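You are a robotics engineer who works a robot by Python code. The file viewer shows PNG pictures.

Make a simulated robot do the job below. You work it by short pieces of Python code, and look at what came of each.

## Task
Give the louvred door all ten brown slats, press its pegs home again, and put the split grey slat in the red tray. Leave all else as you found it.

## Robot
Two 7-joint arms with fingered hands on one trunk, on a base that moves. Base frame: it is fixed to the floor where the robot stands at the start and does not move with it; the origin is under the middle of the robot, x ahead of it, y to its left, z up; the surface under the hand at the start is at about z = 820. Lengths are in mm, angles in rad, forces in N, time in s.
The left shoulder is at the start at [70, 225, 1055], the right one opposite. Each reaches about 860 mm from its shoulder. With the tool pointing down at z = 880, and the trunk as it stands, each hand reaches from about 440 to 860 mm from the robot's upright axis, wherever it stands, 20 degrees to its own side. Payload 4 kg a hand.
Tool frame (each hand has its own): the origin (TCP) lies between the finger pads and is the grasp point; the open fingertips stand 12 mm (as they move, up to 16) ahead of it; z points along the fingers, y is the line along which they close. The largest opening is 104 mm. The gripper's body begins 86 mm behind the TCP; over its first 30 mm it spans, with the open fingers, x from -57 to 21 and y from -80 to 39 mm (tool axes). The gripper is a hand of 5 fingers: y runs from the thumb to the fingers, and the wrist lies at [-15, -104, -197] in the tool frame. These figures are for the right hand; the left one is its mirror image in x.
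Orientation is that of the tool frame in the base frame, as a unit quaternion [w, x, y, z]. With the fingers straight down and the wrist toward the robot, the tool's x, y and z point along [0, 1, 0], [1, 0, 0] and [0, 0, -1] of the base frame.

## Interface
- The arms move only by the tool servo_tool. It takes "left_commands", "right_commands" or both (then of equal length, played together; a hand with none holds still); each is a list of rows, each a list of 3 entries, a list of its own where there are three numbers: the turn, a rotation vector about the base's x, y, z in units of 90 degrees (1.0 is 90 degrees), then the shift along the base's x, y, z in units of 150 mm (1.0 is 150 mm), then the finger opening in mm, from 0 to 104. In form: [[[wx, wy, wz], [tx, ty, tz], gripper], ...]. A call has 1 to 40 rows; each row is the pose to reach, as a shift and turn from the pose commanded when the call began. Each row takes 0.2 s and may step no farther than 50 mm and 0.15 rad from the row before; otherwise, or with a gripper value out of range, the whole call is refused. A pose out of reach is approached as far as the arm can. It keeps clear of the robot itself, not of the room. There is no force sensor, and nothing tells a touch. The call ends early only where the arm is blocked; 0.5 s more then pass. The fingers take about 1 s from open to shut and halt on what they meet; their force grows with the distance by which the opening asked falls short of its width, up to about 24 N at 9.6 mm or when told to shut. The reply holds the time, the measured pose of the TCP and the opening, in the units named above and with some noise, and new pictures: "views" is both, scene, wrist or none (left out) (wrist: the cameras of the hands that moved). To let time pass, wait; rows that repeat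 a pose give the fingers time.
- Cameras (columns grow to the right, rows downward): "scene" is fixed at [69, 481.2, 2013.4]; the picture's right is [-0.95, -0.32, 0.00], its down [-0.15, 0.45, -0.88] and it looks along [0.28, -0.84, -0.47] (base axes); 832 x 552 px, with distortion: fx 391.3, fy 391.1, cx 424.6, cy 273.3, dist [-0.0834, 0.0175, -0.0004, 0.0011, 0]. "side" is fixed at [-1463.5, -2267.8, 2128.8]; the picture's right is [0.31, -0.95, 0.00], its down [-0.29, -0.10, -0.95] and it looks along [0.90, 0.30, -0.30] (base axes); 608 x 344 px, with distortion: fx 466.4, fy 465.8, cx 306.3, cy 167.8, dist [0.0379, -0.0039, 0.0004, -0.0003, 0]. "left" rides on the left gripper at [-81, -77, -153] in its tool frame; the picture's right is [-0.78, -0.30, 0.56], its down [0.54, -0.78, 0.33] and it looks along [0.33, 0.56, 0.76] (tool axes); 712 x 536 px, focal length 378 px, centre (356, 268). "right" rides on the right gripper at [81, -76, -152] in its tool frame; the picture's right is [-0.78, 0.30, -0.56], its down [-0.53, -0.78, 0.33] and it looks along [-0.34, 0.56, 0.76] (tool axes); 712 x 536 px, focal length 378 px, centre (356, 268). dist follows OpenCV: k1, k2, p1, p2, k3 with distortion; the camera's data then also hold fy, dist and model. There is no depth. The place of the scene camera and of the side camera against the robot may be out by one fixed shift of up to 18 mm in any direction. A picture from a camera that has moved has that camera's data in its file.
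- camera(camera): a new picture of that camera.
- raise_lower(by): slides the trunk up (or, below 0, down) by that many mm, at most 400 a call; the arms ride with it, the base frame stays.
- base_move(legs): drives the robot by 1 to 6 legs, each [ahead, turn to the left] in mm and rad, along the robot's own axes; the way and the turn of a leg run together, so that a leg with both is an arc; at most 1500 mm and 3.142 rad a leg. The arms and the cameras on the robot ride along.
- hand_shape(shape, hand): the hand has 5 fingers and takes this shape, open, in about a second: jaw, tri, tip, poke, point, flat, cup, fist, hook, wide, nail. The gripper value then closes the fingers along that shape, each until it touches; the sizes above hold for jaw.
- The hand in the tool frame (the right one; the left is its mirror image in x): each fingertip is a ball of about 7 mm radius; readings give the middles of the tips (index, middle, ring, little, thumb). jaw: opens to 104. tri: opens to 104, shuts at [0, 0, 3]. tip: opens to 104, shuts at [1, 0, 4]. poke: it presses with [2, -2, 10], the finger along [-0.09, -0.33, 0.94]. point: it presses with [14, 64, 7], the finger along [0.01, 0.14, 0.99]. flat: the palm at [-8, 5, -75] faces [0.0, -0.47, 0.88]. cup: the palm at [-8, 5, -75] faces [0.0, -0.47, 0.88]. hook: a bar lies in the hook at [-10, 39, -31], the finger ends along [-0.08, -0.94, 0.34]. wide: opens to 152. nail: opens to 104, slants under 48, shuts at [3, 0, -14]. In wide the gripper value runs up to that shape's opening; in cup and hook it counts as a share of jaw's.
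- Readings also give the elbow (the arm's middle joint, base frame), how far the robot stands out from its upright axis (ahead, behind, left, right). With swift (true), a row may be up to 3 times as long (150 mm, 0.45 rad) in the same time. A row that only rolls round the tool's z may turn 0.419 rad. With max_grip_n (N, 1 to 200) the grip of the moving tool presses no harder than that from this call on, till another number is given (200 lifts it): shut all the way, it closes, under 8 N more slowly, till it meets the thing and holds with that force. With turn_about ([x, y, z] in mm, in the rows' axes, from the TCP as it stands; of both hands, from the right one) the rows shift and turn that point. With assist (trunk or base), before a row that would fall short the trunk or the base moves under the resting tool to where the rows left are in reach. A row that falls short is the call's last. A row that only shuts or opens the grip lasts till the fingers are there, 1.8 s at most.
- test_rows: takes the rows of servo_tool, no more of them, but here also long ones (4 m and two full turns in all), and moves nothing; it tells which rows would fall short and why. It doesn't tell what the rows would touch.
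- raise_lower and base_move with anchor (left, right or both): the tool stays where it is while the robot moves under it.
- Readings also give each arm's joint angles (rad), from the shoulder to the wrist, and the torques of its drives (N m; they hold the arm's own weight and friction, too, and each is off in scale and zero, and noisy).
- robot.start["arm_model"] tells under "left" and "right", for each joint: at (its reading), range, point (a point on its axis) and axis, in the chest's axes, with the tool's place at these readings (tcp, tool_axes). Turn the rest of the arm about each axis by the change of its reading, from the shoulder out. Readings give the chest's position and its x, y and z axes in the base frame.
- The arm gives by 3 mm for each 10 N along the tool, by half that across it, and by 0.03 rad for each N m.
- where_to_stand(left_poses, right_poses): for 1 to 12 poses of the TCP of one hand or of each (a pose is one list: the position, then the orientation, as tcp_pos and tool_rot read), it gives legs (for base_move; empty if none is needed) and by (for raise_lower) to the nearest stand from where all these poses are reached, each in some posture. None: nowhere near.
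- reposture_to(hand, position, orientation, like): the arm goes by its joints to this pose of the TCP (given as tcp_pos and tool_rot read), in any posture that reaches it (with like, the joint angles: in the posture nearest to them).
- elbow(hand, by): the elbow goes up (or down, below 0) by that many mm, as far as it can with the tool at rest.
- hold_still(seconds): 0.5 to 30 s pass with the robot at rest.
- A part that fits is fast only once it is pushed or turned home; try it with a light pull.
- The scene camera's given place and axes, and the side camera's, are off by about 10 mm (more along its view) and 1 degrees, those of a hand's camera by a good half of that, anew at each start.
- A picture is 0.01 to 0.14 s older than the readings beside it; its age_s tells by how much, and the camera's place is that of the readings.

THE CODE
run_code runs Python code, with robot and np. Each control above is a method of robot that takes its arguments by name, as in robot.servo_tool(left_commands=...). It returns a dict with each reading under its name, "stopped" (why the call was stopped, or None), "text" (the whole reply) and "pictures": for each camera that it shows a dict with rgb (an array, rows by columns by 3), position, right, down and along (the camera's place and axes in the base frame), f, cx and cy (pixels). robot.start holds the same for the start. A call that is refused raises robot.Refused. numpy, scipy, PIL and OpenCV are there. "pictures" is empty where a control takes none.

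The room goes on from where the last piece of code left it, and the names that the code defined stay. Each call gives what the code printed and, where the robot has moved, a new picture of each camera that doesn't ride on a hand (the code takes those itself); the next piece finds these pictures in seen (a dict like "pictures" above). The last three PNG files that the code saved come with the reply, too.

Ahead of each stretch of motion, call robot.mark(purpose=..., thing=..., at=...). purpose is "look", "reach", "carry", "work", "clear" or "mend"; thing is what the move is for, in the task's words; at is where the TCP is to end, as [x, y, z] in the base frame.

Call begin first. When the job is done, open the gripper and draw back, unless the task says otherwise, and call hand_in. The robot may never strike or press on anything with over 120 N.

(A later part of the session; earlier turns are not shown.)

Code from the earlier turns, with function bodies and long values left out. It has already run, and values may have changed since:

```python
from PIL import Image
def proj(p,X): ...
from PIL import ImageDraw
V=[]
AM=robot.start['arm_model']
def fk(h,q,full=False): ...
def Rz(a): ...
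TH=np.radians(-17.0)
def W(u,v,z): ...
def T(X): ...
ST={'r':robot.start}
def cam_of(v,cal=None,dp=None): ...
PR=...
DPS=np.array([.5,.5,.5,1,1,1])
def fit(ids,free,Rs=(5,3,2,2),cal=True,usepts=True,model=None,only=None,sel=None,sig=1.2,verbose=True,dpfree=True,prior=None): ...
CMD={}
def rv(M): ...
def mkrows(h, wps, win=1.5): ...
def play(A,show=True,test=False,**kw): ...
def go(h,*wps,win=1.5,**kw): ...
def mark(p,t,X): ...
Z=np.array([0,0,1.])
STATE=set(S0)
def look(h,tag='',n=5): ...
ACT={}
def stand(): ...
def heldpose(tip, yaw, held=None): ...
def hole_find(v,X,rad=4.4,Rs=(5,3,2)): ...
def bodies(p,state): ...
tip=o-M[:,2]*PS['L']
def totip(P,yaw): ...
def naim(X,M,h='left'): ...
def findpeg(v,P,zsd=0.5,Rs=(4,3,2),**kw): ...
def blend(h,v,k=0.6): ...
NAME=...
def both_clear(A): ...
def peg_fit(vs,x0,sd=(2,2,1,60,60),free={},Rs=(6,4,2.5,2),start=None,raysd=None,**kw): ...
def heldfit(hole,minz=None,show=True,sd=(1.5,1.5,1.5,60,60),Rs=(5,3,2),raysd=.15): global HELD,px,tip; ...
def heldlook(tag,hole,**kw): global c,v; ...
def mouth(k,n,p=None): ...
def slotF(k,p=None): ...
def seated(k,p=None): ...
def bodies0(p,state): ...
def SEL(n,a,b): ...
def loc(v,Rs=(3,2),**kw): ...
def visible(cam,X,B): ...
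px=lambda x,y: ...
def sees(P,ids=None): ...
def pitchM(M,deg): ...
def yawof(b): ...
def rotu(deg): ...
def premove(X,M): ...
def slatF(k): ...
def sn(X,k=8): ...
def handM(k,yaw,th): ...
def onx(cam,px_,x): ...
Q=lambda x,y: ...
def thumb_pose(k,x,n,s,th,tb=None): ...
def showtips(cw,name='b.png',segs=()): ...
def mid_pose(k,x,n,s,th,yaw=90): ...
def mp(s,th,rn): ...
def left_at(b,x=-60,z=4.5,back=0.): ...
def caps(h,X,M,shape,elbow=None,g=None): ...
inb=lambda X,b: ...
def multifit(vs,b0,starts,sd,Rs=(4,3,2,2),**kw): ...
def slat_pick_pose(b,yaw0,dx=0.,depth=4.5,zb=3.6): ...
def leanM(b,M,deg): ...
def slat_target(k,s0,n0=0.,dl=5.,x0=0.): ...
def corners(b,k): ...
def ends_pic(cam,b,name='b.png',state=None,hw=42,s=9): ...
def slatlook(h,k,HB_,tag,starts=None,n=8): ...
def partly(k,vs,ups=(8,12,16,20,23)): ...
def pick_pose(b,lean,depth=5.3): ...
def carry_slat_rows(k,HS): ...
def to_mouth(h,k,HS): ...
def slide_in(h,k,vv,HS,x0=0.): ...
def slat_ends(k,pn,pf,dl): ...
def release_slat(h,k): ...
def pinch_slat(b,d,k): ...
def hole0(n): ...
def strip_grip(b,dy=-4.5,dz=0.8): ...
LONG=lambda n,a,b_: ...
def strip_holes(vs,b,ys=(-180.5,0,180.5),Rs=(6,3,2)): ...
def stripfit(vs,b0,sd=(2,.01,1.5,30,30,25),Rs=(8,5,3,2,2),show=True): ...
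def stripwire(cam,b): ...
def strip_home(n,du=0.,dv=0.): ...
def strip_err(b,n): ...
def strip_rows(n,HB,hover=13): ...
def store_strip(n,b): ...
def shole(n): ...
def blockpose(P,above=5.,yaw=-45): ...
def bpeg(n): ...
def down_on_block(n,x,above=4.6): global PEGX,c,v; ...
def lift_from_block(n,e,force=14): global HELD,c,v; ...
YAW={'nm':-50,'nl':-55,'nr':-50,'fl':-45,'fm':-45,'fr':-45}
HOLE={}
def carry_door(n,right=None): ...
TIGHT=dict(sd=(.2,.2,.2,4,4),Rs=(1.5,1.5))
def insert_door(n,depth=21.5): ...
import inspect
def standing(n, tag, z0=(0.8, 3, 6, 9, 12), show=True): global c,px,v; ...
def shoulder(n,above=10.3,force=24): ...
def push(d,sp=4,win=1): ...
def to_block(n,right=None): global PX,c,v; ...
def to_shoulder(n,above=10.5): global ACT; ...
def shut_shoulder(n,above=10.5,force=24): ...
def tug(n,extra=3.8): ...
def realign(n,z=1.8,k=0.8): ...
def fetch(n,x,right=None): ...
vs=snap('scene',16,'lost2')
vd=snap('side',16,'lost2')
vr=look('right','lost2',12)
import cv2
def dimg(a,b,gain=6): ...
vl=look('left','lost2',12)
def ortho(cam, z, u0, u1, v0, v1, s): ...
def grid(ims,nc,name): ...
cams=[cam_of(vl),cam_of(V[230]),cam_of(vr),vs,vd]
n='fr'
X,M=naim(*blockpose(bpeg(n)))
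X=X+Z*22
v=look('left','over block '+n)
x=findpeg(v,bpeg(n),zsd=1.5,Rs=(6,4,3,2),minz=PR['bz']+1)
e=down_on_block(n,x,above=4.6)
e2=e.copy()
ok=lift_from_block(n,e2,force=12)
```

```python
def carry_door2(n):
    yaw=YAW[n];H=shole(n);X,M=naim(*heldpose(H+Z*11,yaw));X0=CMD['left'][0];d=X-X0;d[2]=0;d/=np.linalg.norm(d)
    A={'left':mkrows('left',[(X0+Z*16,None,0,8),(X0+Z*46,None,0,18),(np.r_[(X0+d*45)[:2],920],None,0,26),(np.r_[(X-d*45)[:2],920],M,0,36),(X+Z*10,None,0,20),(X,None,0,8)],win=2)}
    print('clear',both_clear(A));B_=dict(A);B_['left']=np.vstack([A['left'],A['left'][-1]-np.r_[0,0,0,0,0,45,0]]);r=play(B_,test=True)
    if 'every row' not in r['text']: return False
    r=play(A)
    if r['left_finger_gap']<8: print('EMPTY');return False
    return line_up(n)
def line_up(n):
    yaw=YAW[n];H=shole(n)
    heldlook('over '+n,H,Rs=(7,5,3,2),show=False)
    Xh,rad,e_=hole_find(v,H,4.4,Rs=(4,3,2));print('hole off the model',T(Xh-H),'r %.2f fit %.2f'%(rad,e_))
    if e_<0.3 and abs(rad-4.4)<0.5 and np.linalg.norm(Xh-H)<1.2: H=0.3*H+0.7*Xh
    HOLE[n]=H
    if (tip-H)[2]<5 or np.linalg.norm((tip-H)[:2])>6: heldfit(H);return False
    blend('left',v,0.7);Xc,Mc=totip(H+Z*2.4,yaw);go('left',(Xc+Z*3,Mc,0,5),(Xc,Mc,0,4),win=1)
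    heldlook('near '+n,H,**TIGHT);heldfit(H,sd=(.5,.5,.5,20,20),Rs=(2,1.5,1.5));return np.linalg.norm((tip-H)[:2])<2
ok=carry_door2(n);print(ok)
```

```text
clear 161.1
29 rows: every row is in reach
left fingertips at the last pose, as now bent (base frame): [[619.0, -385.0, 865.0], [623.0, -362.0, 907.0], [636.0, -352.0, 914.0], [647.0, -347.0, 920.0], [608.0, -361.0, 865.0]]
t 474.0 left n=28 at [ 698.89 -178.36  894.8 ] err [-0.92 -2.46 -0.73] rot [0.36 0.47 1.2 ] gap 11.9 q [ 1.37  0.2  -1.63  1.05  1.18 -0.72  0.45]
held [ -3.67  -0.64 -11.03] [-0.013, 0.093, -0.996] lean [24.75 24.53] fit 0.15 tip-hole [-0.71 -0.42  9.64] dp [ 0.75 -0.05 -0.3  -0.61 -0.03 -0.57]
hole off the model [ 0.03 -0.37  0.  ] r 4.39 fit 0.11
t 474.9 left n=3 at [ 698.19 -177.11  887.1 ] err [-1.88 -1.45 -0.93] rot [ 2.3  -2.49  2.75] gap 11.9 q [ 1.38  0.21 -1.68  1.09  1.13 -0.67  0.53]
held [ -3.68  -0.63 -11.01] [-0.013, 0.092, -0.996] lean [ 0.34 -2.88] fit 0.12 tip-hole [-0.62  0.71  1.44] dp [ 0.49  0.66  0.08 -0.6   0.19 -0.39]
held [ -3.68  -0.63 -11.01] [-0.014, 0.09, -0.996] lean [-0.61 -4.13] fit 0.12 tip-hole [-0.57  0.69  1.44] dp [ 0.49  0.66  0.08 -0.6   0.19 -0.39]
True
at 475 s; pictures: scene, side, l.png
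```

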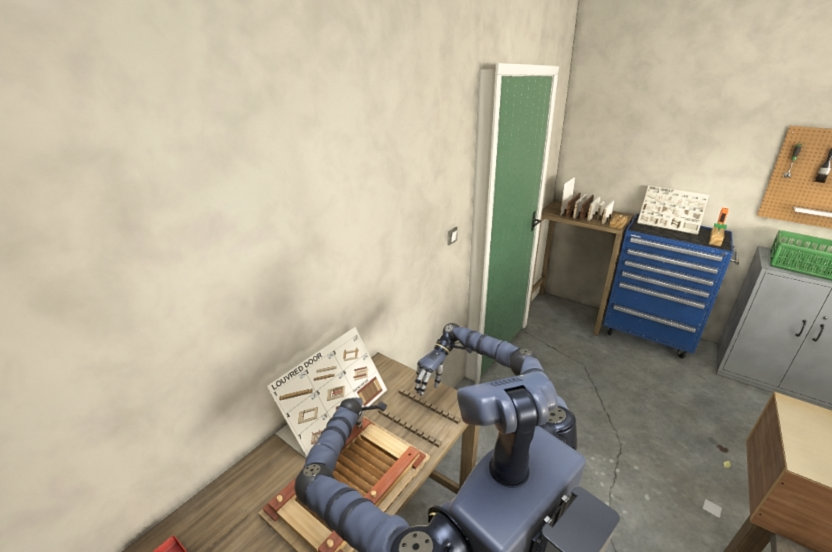

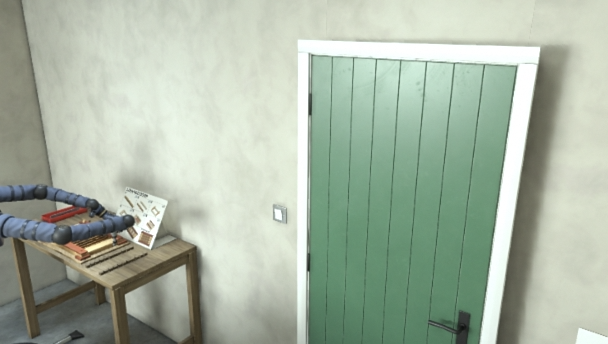

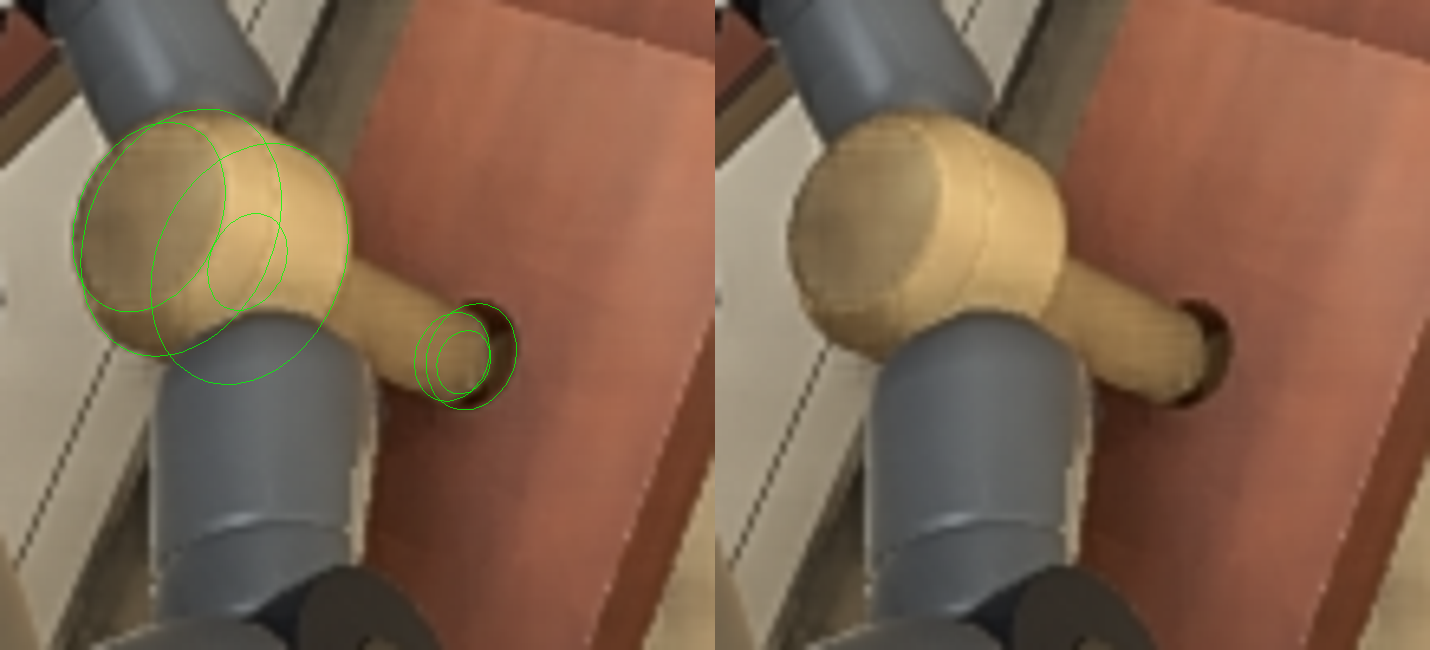

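```python
insert_door(n,depth=21.5);print(T(ACT['left'][0]),ST['r']['left_joint torques'])
if (tip-HOLE[n])[2]<-15.5:
    Image.open('l.png').save('in.png');h0=to_shoulder(n,above=10.6)
```

```text
t 476.7 left n=7 at [ 700.05 -176.02  867.6 ] err [-0.67  0.32  2.52] rot [-1.5  -7.05  1.27] gap 12.2 q [ 1.34  0.2  -1.68  1.04  1.12 -0.63  0.51]
held [ -3.42   0.03 -11.57] [-0.007, 0.106, -0.994] lean [5.65 9.34] fit 0.19 tip-hole [  0.45   0.27 -17.28] dp [ 0.   -0.04 -0.15 -0.74  0.5   0.79]
[-0.83 -0.89  2.43] [12.6, -0.42, 4.27, -2.1, -0.38, -0.09, -0.09]
t 477.9 left n=4 at [ 697.76 -176.72  874.8 ] err [-2.15  0.23 -1.46] rot [-2.87 -4.5   0.15] gap 18.9 q [ 1.36  0.2  -1.68  1.06  1.12 -0.67  0.52]
underside-hole [-0.07  0.19 13.16] lean [-8.4   4.33] fit 0.16 [(19, np.float64(6.4)), (76, np.float64(12.8)), (86, np.float64(13.1)), (86, np.float64(13.2))] | underside-pinch (tool) [-0.15  0.22  9.47] | hand err [-1.37 -0.23 -1.44]
at 478 s; pictures: scene, side, in.png, l.png
```

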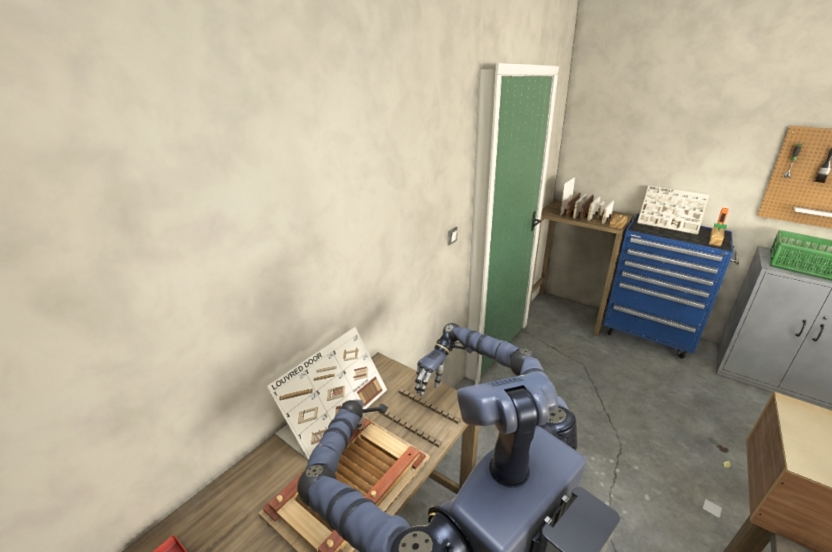

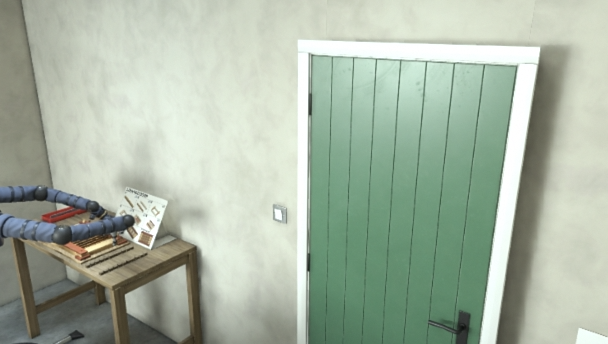

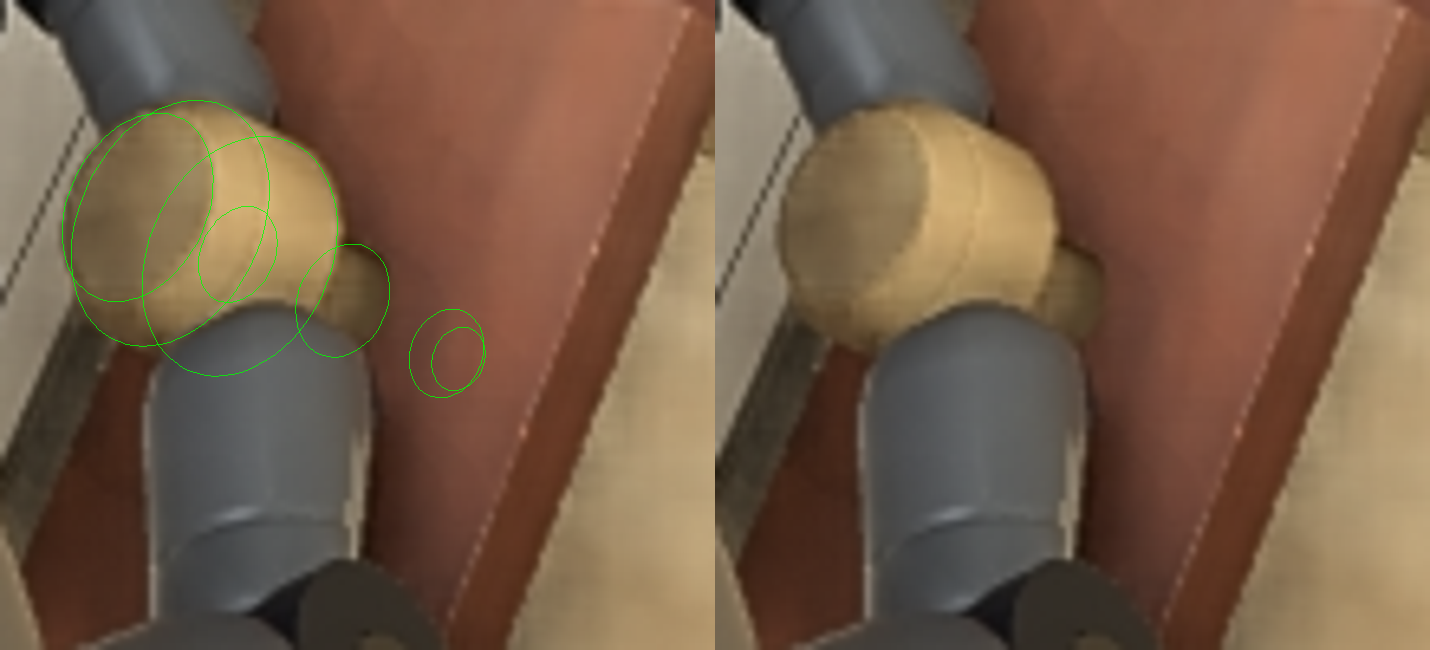

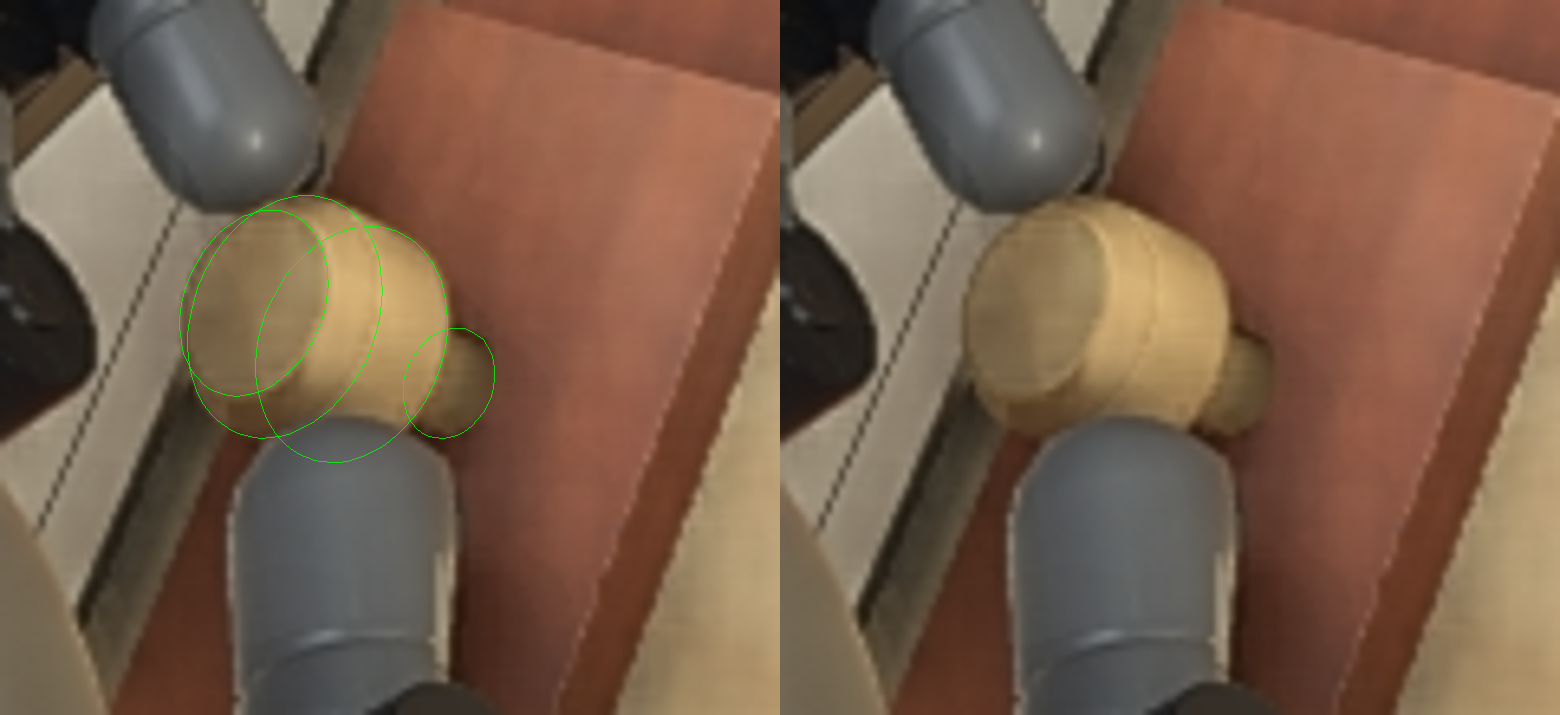

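```python
shut_shoulder(n,above=10.5)
h0=standing(n,'shut '+n,z0=(9,12,14),show=False)
push(h0+16,sp=4)
h1=standing(n,'pressed '+n,z0=(0.5,2,4,7,10))
if h1<1.35:
    Image.open('l.png').save('in.png');h=tug(n,4.5)
```

```text
off [ 0.49 -0.72  1.07]
t 479.1 left n=1 at [ 699.62 -176.67  875.7 ] err [-0.67  0.86 -1.41] rot [-2.87 -4.5   0.15] gap 13.9 q [ 1.36  0.2  -1.68  1.06  1.12 -0.67  0.52]
[-3.2, 14.1, -14.3] [-2.2, -14.1, -14.8]
underside-hole [-0.16  0.31 12.92] lean [-3.5  3. ] fit 0.18 [(72, np.float64(12.8)), (73, np.float64(12.9)), (73, np.float64(13.0))] | underside-pinch (tool) [ 0.04 -0.37 10.51] | hand err [-1.61 -0.02 -1.45]
t 481.1 left n=9 at [ 699.64 -178.44  863.3 ] err [-0.66 -0.91 15.11] rot [ -7.74 -12.08   0.72] gap 13.6 q [ 1.33  0.17 -1.67  1.01  1.11 -0.64  0.49]
[-3.5, 13.1, -13.7] [-2.4, -14.9, -15.4] tq [5.6, -0.85, 0.48, -3.02, -0.19, -0.79, -0.18]
underside-hole [-0.05 -0.08  1.21] lean [ 2.04 12.38] fit 0.17 [(75, np.float64(1.2)), (75, np.float64(1.2)), (75, np.float64(1.3)), (14, np.float64(6.3)), (13, np.float64(8.9))] | underside-pinch (tool) [-0.07 -0.77  9.84] | hand err [-1.07 -0.69 15.14]
t 483.0 left n=5 at [ 699.12 -176.4   867.3 ] err [-1.17  1.13 -0.84] rot [7.41 1.67 0.25] gap 11.0 q [ 1.34  0.19 -1.67  1.04  1.11 -0.67  0.5 ]
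[-3.1, 12.9, -13.4] [-2.8, -14.1, -14.0] [17.36, 1.41, 6.69, -2.25, -0.76, 0.36, -0.07]
underside-hole [-0.06  0.61  1.8 ] lean [ 0.49 -3.98] fit 0.16 [(67, np.float64(1.8)), (67, np.float64(1.8)), (67, np.float64(1.9))] | underside-pinch (tool) [ 0.7  -0.02 12.76] | hand err [-2.35  0.2  -1.38]
at 483 s; pictures: scene, side, in.png, l.png
```

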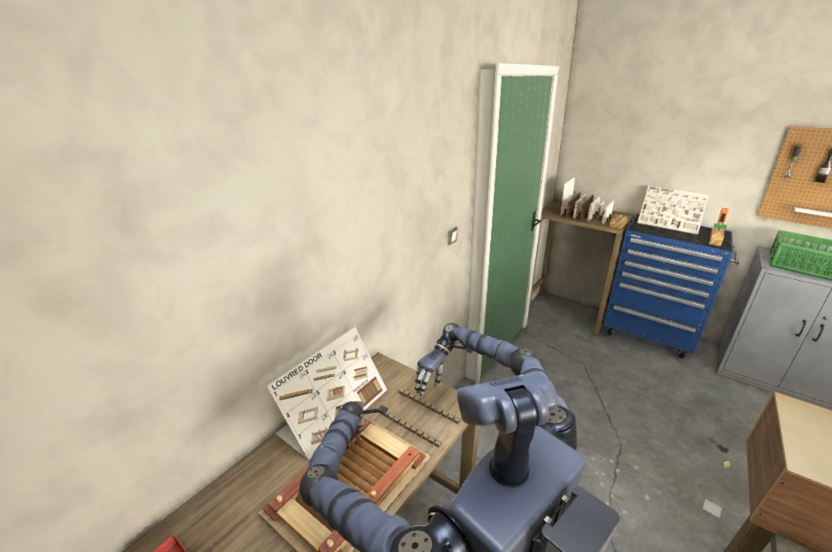

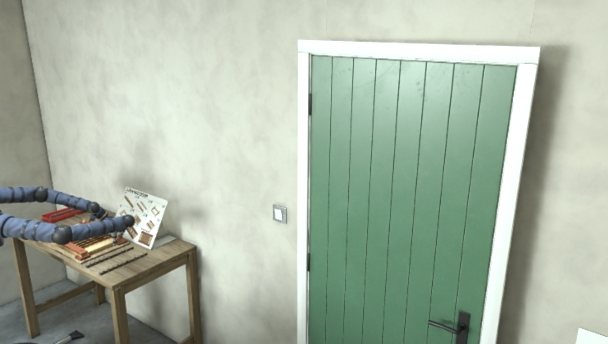

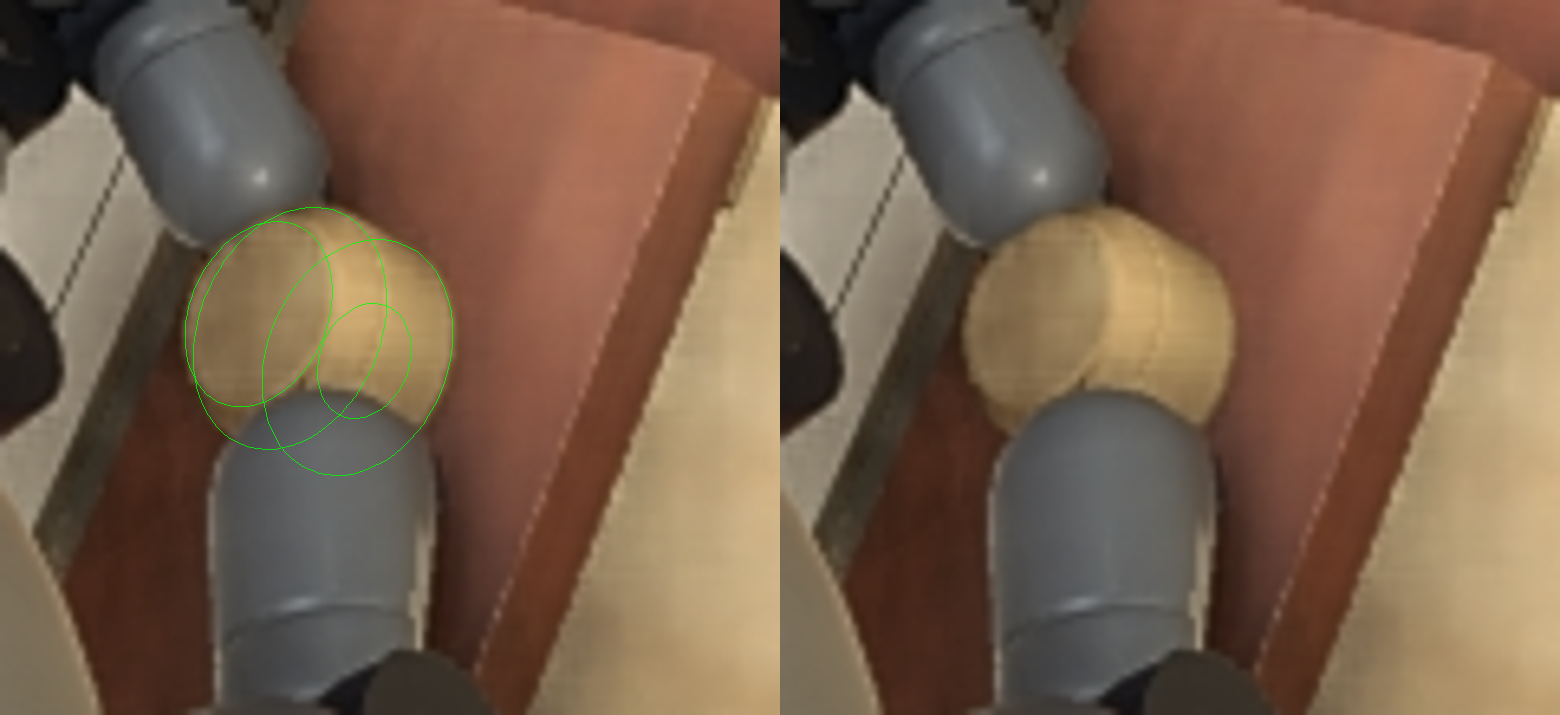

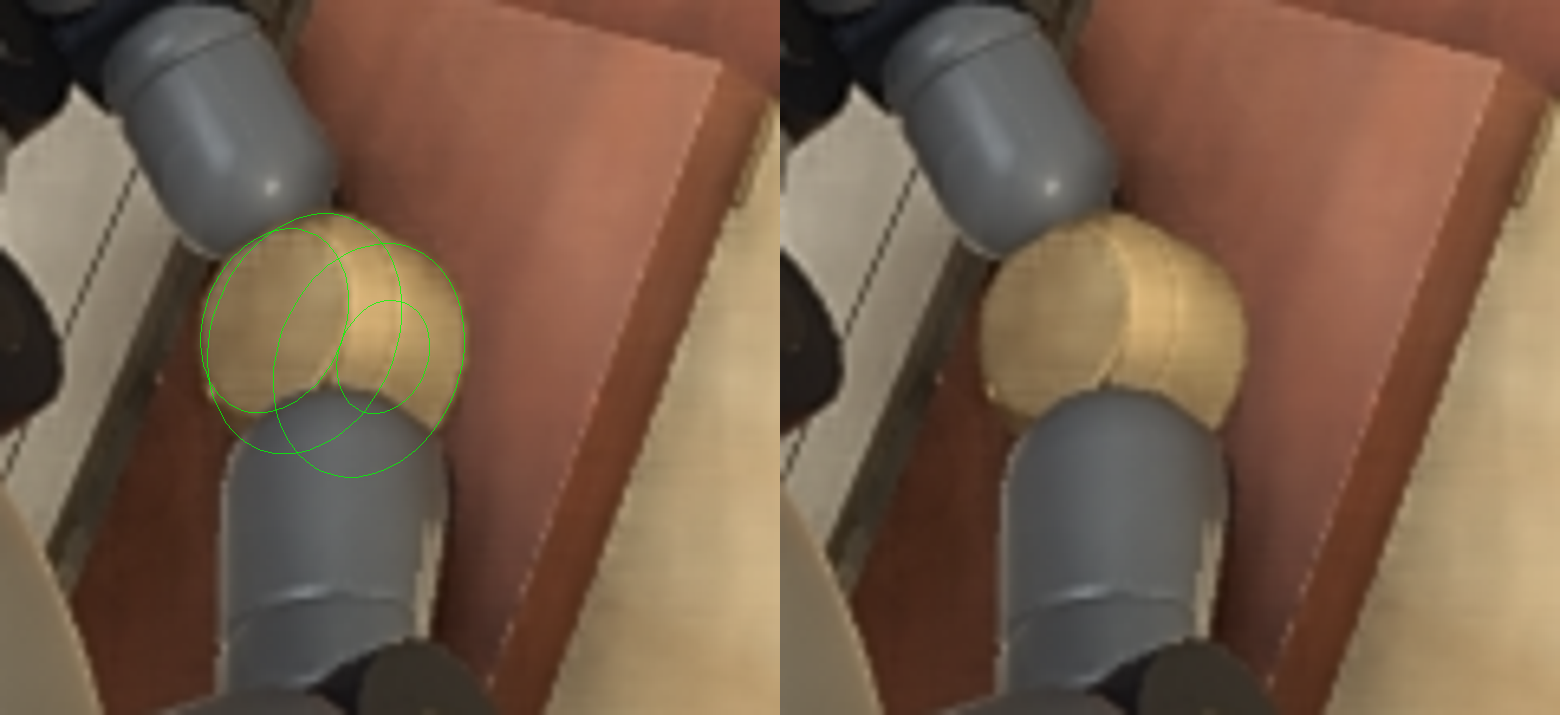

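```python
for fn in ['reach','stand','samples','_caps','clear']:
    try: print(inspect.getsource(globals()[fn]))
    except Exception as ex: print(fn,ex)
print(SEL,DPS,list(bodies(PR,STATE).keys()))
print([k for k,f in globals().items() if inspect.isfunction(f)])
```

```text
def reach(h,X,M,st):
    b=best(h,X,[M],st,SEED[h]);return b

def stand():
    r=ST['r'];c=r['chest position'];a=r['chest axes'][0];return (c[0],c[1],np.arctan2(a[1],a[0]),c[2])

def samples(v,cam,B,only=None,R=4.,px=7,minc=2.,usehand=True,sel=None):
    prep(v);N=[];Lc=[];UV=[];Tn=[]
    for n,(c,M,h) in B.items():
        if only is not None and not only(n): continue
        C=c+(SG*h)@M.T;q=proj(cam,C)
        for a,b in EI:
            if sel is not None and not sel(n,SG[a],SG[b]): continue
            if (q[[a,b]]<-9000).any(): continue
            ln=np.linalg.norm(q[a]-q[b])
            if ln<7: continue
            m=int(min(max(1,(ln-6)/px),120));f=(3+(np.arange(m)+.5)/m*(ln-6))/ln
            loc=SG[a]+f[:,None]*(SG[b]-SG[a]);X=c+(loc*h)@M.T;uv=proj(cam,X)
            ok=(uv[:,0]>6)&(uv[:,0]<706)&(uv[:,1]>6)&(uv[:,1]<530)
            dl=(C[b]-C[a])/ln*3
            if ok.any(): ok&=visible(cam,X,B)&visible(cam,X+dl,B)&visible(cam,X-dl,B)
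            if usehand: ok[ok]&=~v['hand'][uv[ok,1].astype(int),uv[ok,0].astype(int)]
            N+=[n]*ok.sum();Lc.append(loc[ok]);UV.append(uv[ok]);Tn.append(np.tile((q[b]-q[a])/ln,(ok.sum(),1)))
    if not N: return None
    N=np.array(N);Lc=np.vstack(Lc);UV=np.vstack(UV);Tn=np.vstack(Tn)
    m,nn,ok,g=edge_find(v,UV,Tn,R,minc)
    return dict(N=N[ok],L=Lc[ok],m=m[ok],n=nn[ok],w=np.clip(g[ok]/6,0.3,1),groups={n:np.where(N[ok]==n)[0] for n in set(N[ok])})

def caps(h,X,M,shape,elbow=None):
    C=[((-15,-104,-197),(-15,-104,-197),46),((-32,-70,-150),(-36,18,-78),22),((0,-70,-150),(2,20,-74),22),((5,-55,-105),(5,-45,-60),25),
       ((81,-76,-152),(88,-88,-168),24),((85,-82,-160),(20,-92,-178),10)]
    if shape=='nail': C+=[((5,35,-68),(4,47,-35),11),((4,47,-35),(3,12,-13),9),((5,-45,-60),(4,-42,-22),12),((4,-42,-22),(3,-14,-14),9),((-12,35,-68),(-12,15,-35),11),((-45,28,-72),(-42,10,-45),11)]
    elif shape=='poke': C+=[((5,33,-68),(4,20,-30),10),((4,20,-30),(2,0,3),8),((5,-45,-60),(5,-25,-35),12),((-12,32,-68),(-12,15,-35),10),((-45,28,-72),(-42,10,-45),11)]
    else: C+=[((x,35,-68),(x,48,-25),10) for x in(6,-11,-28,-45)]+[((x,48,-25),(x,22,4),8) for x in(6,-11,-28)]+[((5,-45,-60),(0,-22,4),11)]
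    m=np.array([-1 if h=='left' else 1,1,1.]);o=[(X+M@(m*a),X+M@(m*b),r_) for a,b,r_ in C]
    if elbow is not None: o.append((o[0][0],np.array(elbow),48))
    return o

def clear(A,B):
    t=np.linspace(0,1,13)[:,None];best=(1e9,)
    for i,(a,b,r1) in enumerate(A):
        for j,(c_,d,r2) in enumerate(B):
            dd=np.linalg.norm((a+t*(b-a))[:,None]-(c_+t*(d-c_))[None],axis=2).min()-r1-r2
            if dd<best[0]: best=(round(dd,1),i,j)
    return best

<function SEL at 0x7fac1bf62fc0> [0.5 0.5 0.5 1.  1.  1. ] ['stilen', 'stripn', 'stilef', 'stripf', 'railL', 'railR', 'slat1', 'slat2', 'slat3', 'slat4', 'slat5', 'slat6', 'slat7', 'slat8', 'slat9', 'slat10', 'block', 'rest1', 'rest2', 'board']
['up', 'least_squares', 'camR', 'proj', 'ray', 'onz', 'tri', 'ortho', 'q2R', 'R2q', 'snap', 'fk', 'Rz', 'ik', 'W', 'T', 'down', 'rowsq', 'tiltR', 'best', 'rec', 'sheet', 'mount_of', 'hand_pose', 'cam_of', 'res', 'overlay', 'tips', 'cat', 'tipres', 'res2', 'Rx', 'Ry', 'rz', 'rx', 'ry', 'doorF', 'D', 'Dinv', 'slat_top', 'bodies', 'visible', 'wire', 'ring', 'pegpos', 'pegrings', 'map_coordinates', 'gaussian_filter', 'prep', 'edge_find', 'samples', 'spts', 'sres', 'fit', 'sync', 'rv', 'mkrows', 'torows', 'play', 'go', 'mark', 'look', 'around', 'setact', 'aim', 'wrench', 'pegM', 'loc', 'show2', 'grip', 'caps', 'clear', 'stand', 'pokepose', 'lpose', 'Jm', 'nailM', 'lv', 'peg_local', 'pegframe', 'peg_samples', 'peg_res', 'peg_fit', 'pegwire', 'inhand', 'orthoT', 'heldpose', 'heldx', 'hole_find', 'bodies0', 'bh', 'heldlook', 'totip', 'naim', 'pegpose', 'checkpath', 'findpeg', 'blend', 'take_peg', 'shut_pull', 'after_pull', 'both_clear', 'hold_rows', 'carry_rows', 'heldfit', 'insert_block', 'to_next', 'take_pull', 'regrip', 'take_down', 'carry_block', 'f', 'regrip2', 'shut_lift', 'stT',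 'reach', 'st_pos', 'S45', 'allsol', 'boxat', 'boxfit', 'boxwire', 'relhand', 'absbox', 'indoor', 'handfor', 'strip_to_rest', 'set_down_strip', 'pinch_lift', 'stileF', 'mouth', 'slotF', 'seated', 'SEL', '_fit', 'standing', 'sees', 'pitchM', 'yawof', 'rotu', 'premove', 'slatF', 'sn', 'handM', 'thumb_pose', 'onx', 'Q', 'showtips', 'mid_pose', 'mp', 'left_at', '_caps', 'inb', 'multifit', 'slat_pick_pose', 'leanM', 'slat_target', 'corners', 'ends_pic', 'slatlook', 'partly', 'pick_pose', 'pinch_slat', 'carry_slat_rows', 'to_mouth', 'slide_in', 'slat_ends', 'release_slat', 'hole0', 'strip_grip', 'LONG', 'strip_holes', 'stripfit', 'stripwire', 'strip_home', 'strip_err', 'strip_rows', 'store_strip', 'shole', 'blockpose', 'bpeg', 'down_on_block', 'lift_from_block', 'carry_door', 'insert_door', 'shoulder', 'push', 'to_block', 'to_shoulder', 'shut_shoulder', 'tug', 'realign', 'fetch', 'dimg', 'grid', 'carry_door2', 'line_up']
at 483 s; pictures: none, as the robot has not moved
```

```python
def local_height(i,n):
    w=V[i];keep=w['dp'].copy();P=HOLE.get(n,shole(n));out=[]
    for only in(None,lambda b:b=='strip'+n[0]):
        fit([i],{},Rs=(2,2),cal=False,usepts=False,sel=SEL,only=only,verbose=False)
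        x,ps,sdv,med,SS=peg_fit([w],np.r_[P+Z*1,0,0],sd=(.3,.3,2,8,8),Rs=(4,3,2),minz=P[2]+.5);out.append(T(x[:3]-P))
    w['dp']=keep;return out
for w in V:
    t=w['tag'].split()
    if w['cam']=='left' and len(t)>1 and (t[0] in('pressed','tug') or w['tag']=='pushed nm 2'): print(w['id'],w['tag'],*local_height(w['id'],t[1]))
```

```text
190 pushed nm 2 [0.18 0.06 1.09] [0.29 0.63 0.9 ]
192 tug nm [0.02 0.26 1.13] [0.17 1.03 0.93]
201 pressed nl [-0.05  0.04  1.12] [0.13 0.64 1.03]
202 tug nl [0.02 0.19 0.86] [0.23 0.91 0.74]
213 pressed fl [-0.11 -0.16  0.89] [-0.05  0.72  0.76]
214 tug fl [-0.22 -0.13  0.69] [-0.19  0.58  0.9 ]
223 pressed fm [ 0.12 -0.12  0.7 ] [ 0.08 -0.49  0.79]
224 tug fm [0.06 0.18 0.96] [0.16 0.98 0.68]
248 pressed fr [ 0.   -0.08  1.22] [0.08 0.38 0.99]
249 tug fr [-0.05  0.61  1.7 ] [-0.03  0.95  1.61]
at 483 s; pictures: none, as the robot has not moved
```

```python
X0=CMD['left'][0];mark('clear','pressed peg',X0+Z*20)
go('left',(X0-Z*1.5,None,22,3),win=0.3)
h=standing(n,'free fr',z0=(0.5,2,4));print(local_height(v['id'],n))
for i in(10,21): print(i,local_height(i,'fr'))
```

```text
t 484.9 left n=2 at [ 700.48 -176.41  866.1 ] err [ 0.19  1.12 -0.54] rot [ 5.01 -2.1   0.29] gap 22.1 q [ 1.34  0.18 -1.67  1.03  1.12 -0.67  0.49]
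underside-hole [-0.01  0.34  1.41] lean [-2.8  -7.07] fit 0.18 [(93, np.float64(1.4)), (93, np.float64(1.4)), (93, np.float64(1.5))] | underside-pinch (tool) [-0.95 -1.14 12.63] | hand err [-0.35  0.3  -0.31]
[array([0.03, 0.23, 1.23]), array([-0.  ,  0.48,  1.27])]
10 [array([ 0.1 , -0.44,  0.83]), array([0.12, 0.04, 0.75])]
21 [array([-0.16, -0.46,  1.22]), array([-0.18,  0.28,  1.23])]
at 485 s; pictures: scene, side, l.png
```

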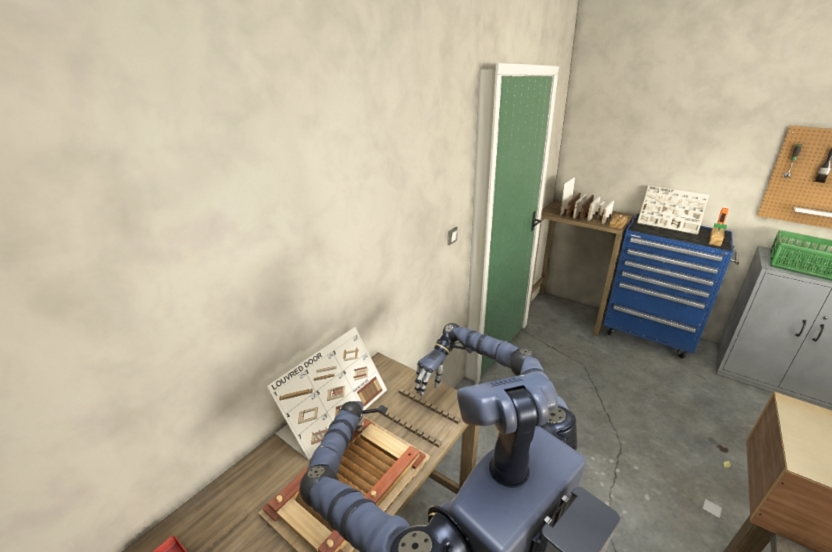

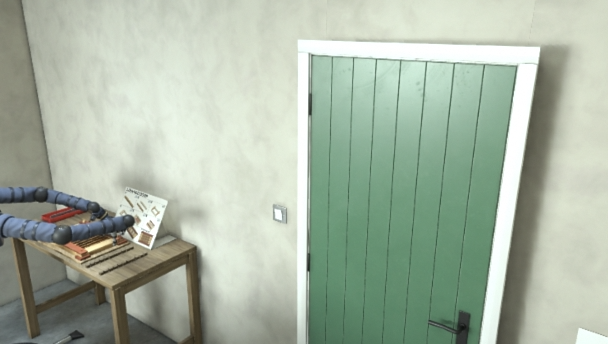

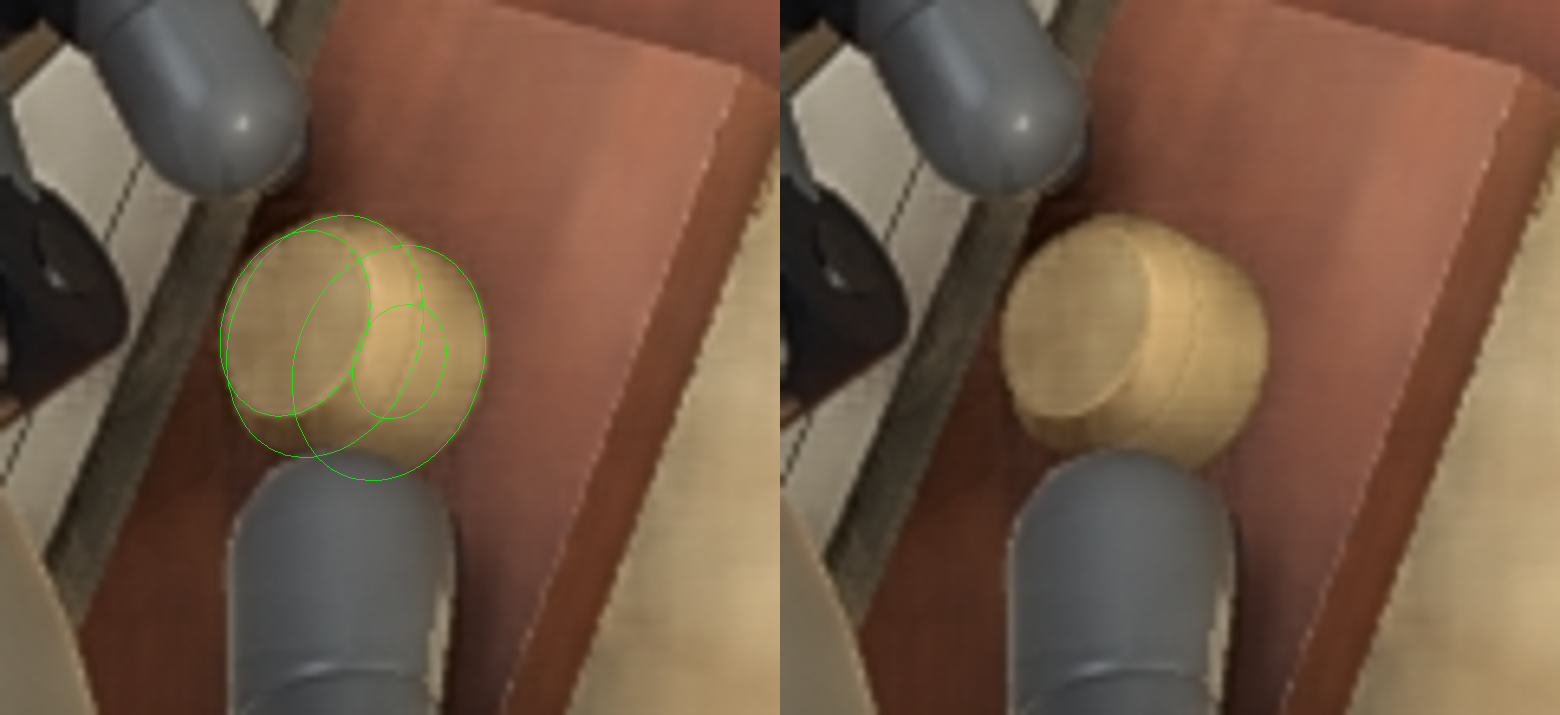

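```python
HP=np.array([(0,705),(240,525),(430,415),(560,440),(675,600),(675,640),(720,730),(750,860),(630,930),(560,962),(370,850),(240,1072),(0,1072)])/2
HM={'left':np.zeros((536,712),np.uint8)};cv2.fillPoly(HM['left'],[HP.astype(np.int32)],1);HM['right']=HM['left'][:,::-1].copy()
gu,gv=np.meshgrid(np.arange(-500,951,40.),np.arange(-700,1151,40.));gu=gu.ravel();gv=gv.ravel()
onb=np.hypot(gu-33,gv)<265;gz=np.where(onb,300.,8.);GP=np.c_[gu,gv,gz]
wt=np.exp(-0.5*((gu-330)/330)**2-0.5*((gv-280)/450)**2)*(np.hypot(gu-33,gv)>120)*(np.hypot(gu+20,gv-830)>170)
RT=Rz(TH)
def camat(h,X,M):
    return cam_of(dict(cam=h,hp=(X,M),rgb=None,f=378.,cx=356.,cy=268.))
def seen_by(cam,h=None,size=(712,536)):
    P=GP@RT.T;q=proj(cam,P);ok=(q[:,0]>4)&(q[:,0]<size[0]-4)&(q[:,1]>4)&(q[:,1]<size[1]-4)
    if h: ok[ok]&=HM[h][q[ok,1].astype(int),q[ok,0].astype(int)]==0
    C=RT.T@np.array(cam['position']);dd=GP-C
    for zz,box in((820,(408,955,-610,575)),(730,(425,940,-590,560))):
        if C[2]>zz:
            t=(zz-C[2])/dd[:,2];p=C+t[:,None]*dd;ok&=~((p[:,0]>box[0])&(p[:,0]<box[1])&(p[:,1]>box[2])&(p[:,1]<box[3]))
    for t in np.linspace(.05,.98,28):
        p=C+t*dd;rr=np.hypot(p[:,0]-33,p[:,1]);ok&=~((rr<268)&(p[:,2]<290))&~((rr<130)&(p[:,2]<1350))&~((np.hypot(p[:,0]+20,p[:,1]-830)<185)&(p[:,2]<430))
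    return ok
SEEN=seen_by(cam_of(V[239]),'left')|seen_by(cam_of(V[230]),'left')|seen_by(cam_of(V[238]),'right')|seen_by(vd,None,(608,344))
print('seen so far',(wt*SEEN).sum()/wt.sum())
st=stand();q_now=np.array(ST['r']['left_joint angles']);rs=np.random.default_rng(1);res_=[]
lo,hi=np.array(AM['left']['range']).T;print(lo,hi)
Bst=Rz(st[2]);cst=np.array([st[0],st[1],st[3]])
qref=np.array([1.38,1.8,-1.85,1.52,2.2,-0.7,-1.0])
for i in range(9000):
    q=np.clip(qref+rs.normal(0,1,7)*np.array([.6,.5,.5,.5,.9,.7,1.]),lo+.2,hi-.2);x_,m_=fk('left',q);X=Bst@x_+cst;M=Bst@m_;t=RT.T@X
    if not(900<t[2]<1200 and 50<t[0]<520 and 330<t[1]<800): continue
    cm=camat('left',X,M)
    if cm['along'][2]>-0.6: continue
    s=seen_by(cm,'left');ang=np.linalg.norm(rv(M@CMD['left'][1].T));res_.append(((wt*(s|SEEN)).sum()/wt.sum()-0.04*ang,ang,q,X,M))
res_.sort(key=lambda t:-t[0])
for s,ang,q,X,M in res_[:8]: cm=camat('left',X,M);print('%.2f ang %.2f'%(s,ang),q,T(X),'cam',T(cm['position']),T(cm['along']))
```

```text
seen so far 0.5232173364865597
[-1.15 -0.4  -2.57  0.03 -2.86 -2.01 -3.  ] [2.97 2.57 2.57 2.51 2.86 2.01 3.  ]
0.86 ang 0.61 [ 0.67  1.99 -1.73  0.69  2.66 -1.77 -2.43] [ 179.98  739.83 1024.52] cam [ 127.21  759.32 1209.86] [ 0.22 -0.3  -0.93]
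0.85 ang 0.33 [ 1.37  2.37 -1.32  1.36  2.13 -1.81 -1.57] [ 213.06  647.35 1086.62] cam [ 129.43  636.12 1260.96] [ 0.43 -0.15 -0.89]
0.83 ang 0.40 [ 1.32  2.09 -2.02  0.82  2.66 -1.66 -1.75] [196.94 679.11 946.92] cam [ 123.47  695.28 1125.41] [ 0.45 -0.26 -0.85]
0.83 ang 0.54 [ 1.53  2.14 -1.22  2.02  2.1  -1.81 -0.73] [ 315.81  445.13 1095.07] cam [ 267.36  432.03 1282.14] [ 0.24 -0.14 -0.96]
0.82 ang 0.67 [ 0.8   2.37 -1.55  0.95  2.66 -1.81 -1.46] [ 144.13  676.88 1142.61] cam [ 116.43  663.5  1333.84] [ 0.26 -0.1  -0.96]
0.82 ang 0.74 [ 0.38  2.2  -1.15  2.31  1.96 -0.78 -0.81] [279.21 400.45 925.41] cam [ 247.19  360.27 1112.16] [ 0.13  0.   -0.99]
0.81 ang 0.51 [ 0.77  2.04 -1.37  1.65  2.33 -1.16 -1.31] [351.3  529.29 939.99] cam [ 305.23  521.38 1127.96] [ 0.24 -0.17 -0.96]
0.81 ang 0.47 [ 1.26  2.08 -1.93  0.68  2.45 -1.57 -2.44] [166.74 774.74 957.7 ] cam [  67.42  762.17 1123.51] [ 0.47 -0.14 -0.87]
at 485 s; pictures: none, as the robot has not moved
```

```python
Ml=res_[6][4];Xl=W(285,510,985);X0=CMD['left'][0]
cm=camat('left',Xl,Ml);print((wt*(seen_by(cm,'left')|SEEN)).sum()/wt.sum())
A={'left':mkrows('left',[(X0+Z*14,None,24,10),(X0+Z*36,None,26,20),(X0+W(-60,70,60),None,30,36),(W(440,330,965),None,30,44),(Xl,Ml,30,34)],win=2.5)}
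print(both_clear(A));r=play(A,test=True)
if 'every row' in r['text']:
    mark('mend','the dropped peg',Xl);play(A)
    v=look('left','floor',12);Image.fromarray(v['rgb']).resize((1780,1340),Image.BICUBIC).save('a.png')
```

```text
0.861918580046399
153.6
26 rows: every row is in reach
left fingertips at the last pose, as now bent (base frame): [[427.0, 383.0, 992.0], [443.0, 399.0, 1026.0], [460.0, 407.0, 1032.0], [472.0, 410.0, 1035.0], [419.0, 418.0, 1005.0]]
t 490.7 left n=26 at [281.92 510.64 984.8 ] err [-3.08  0.64 -0.2 ] rot [ 4.29 -2.59  1.15] gap 28.7 q [ 1.42  2.26 -1.57  1.88  2.02 -1.51 -1.09]
at 491 s; pictures: scene, side, a.png
```

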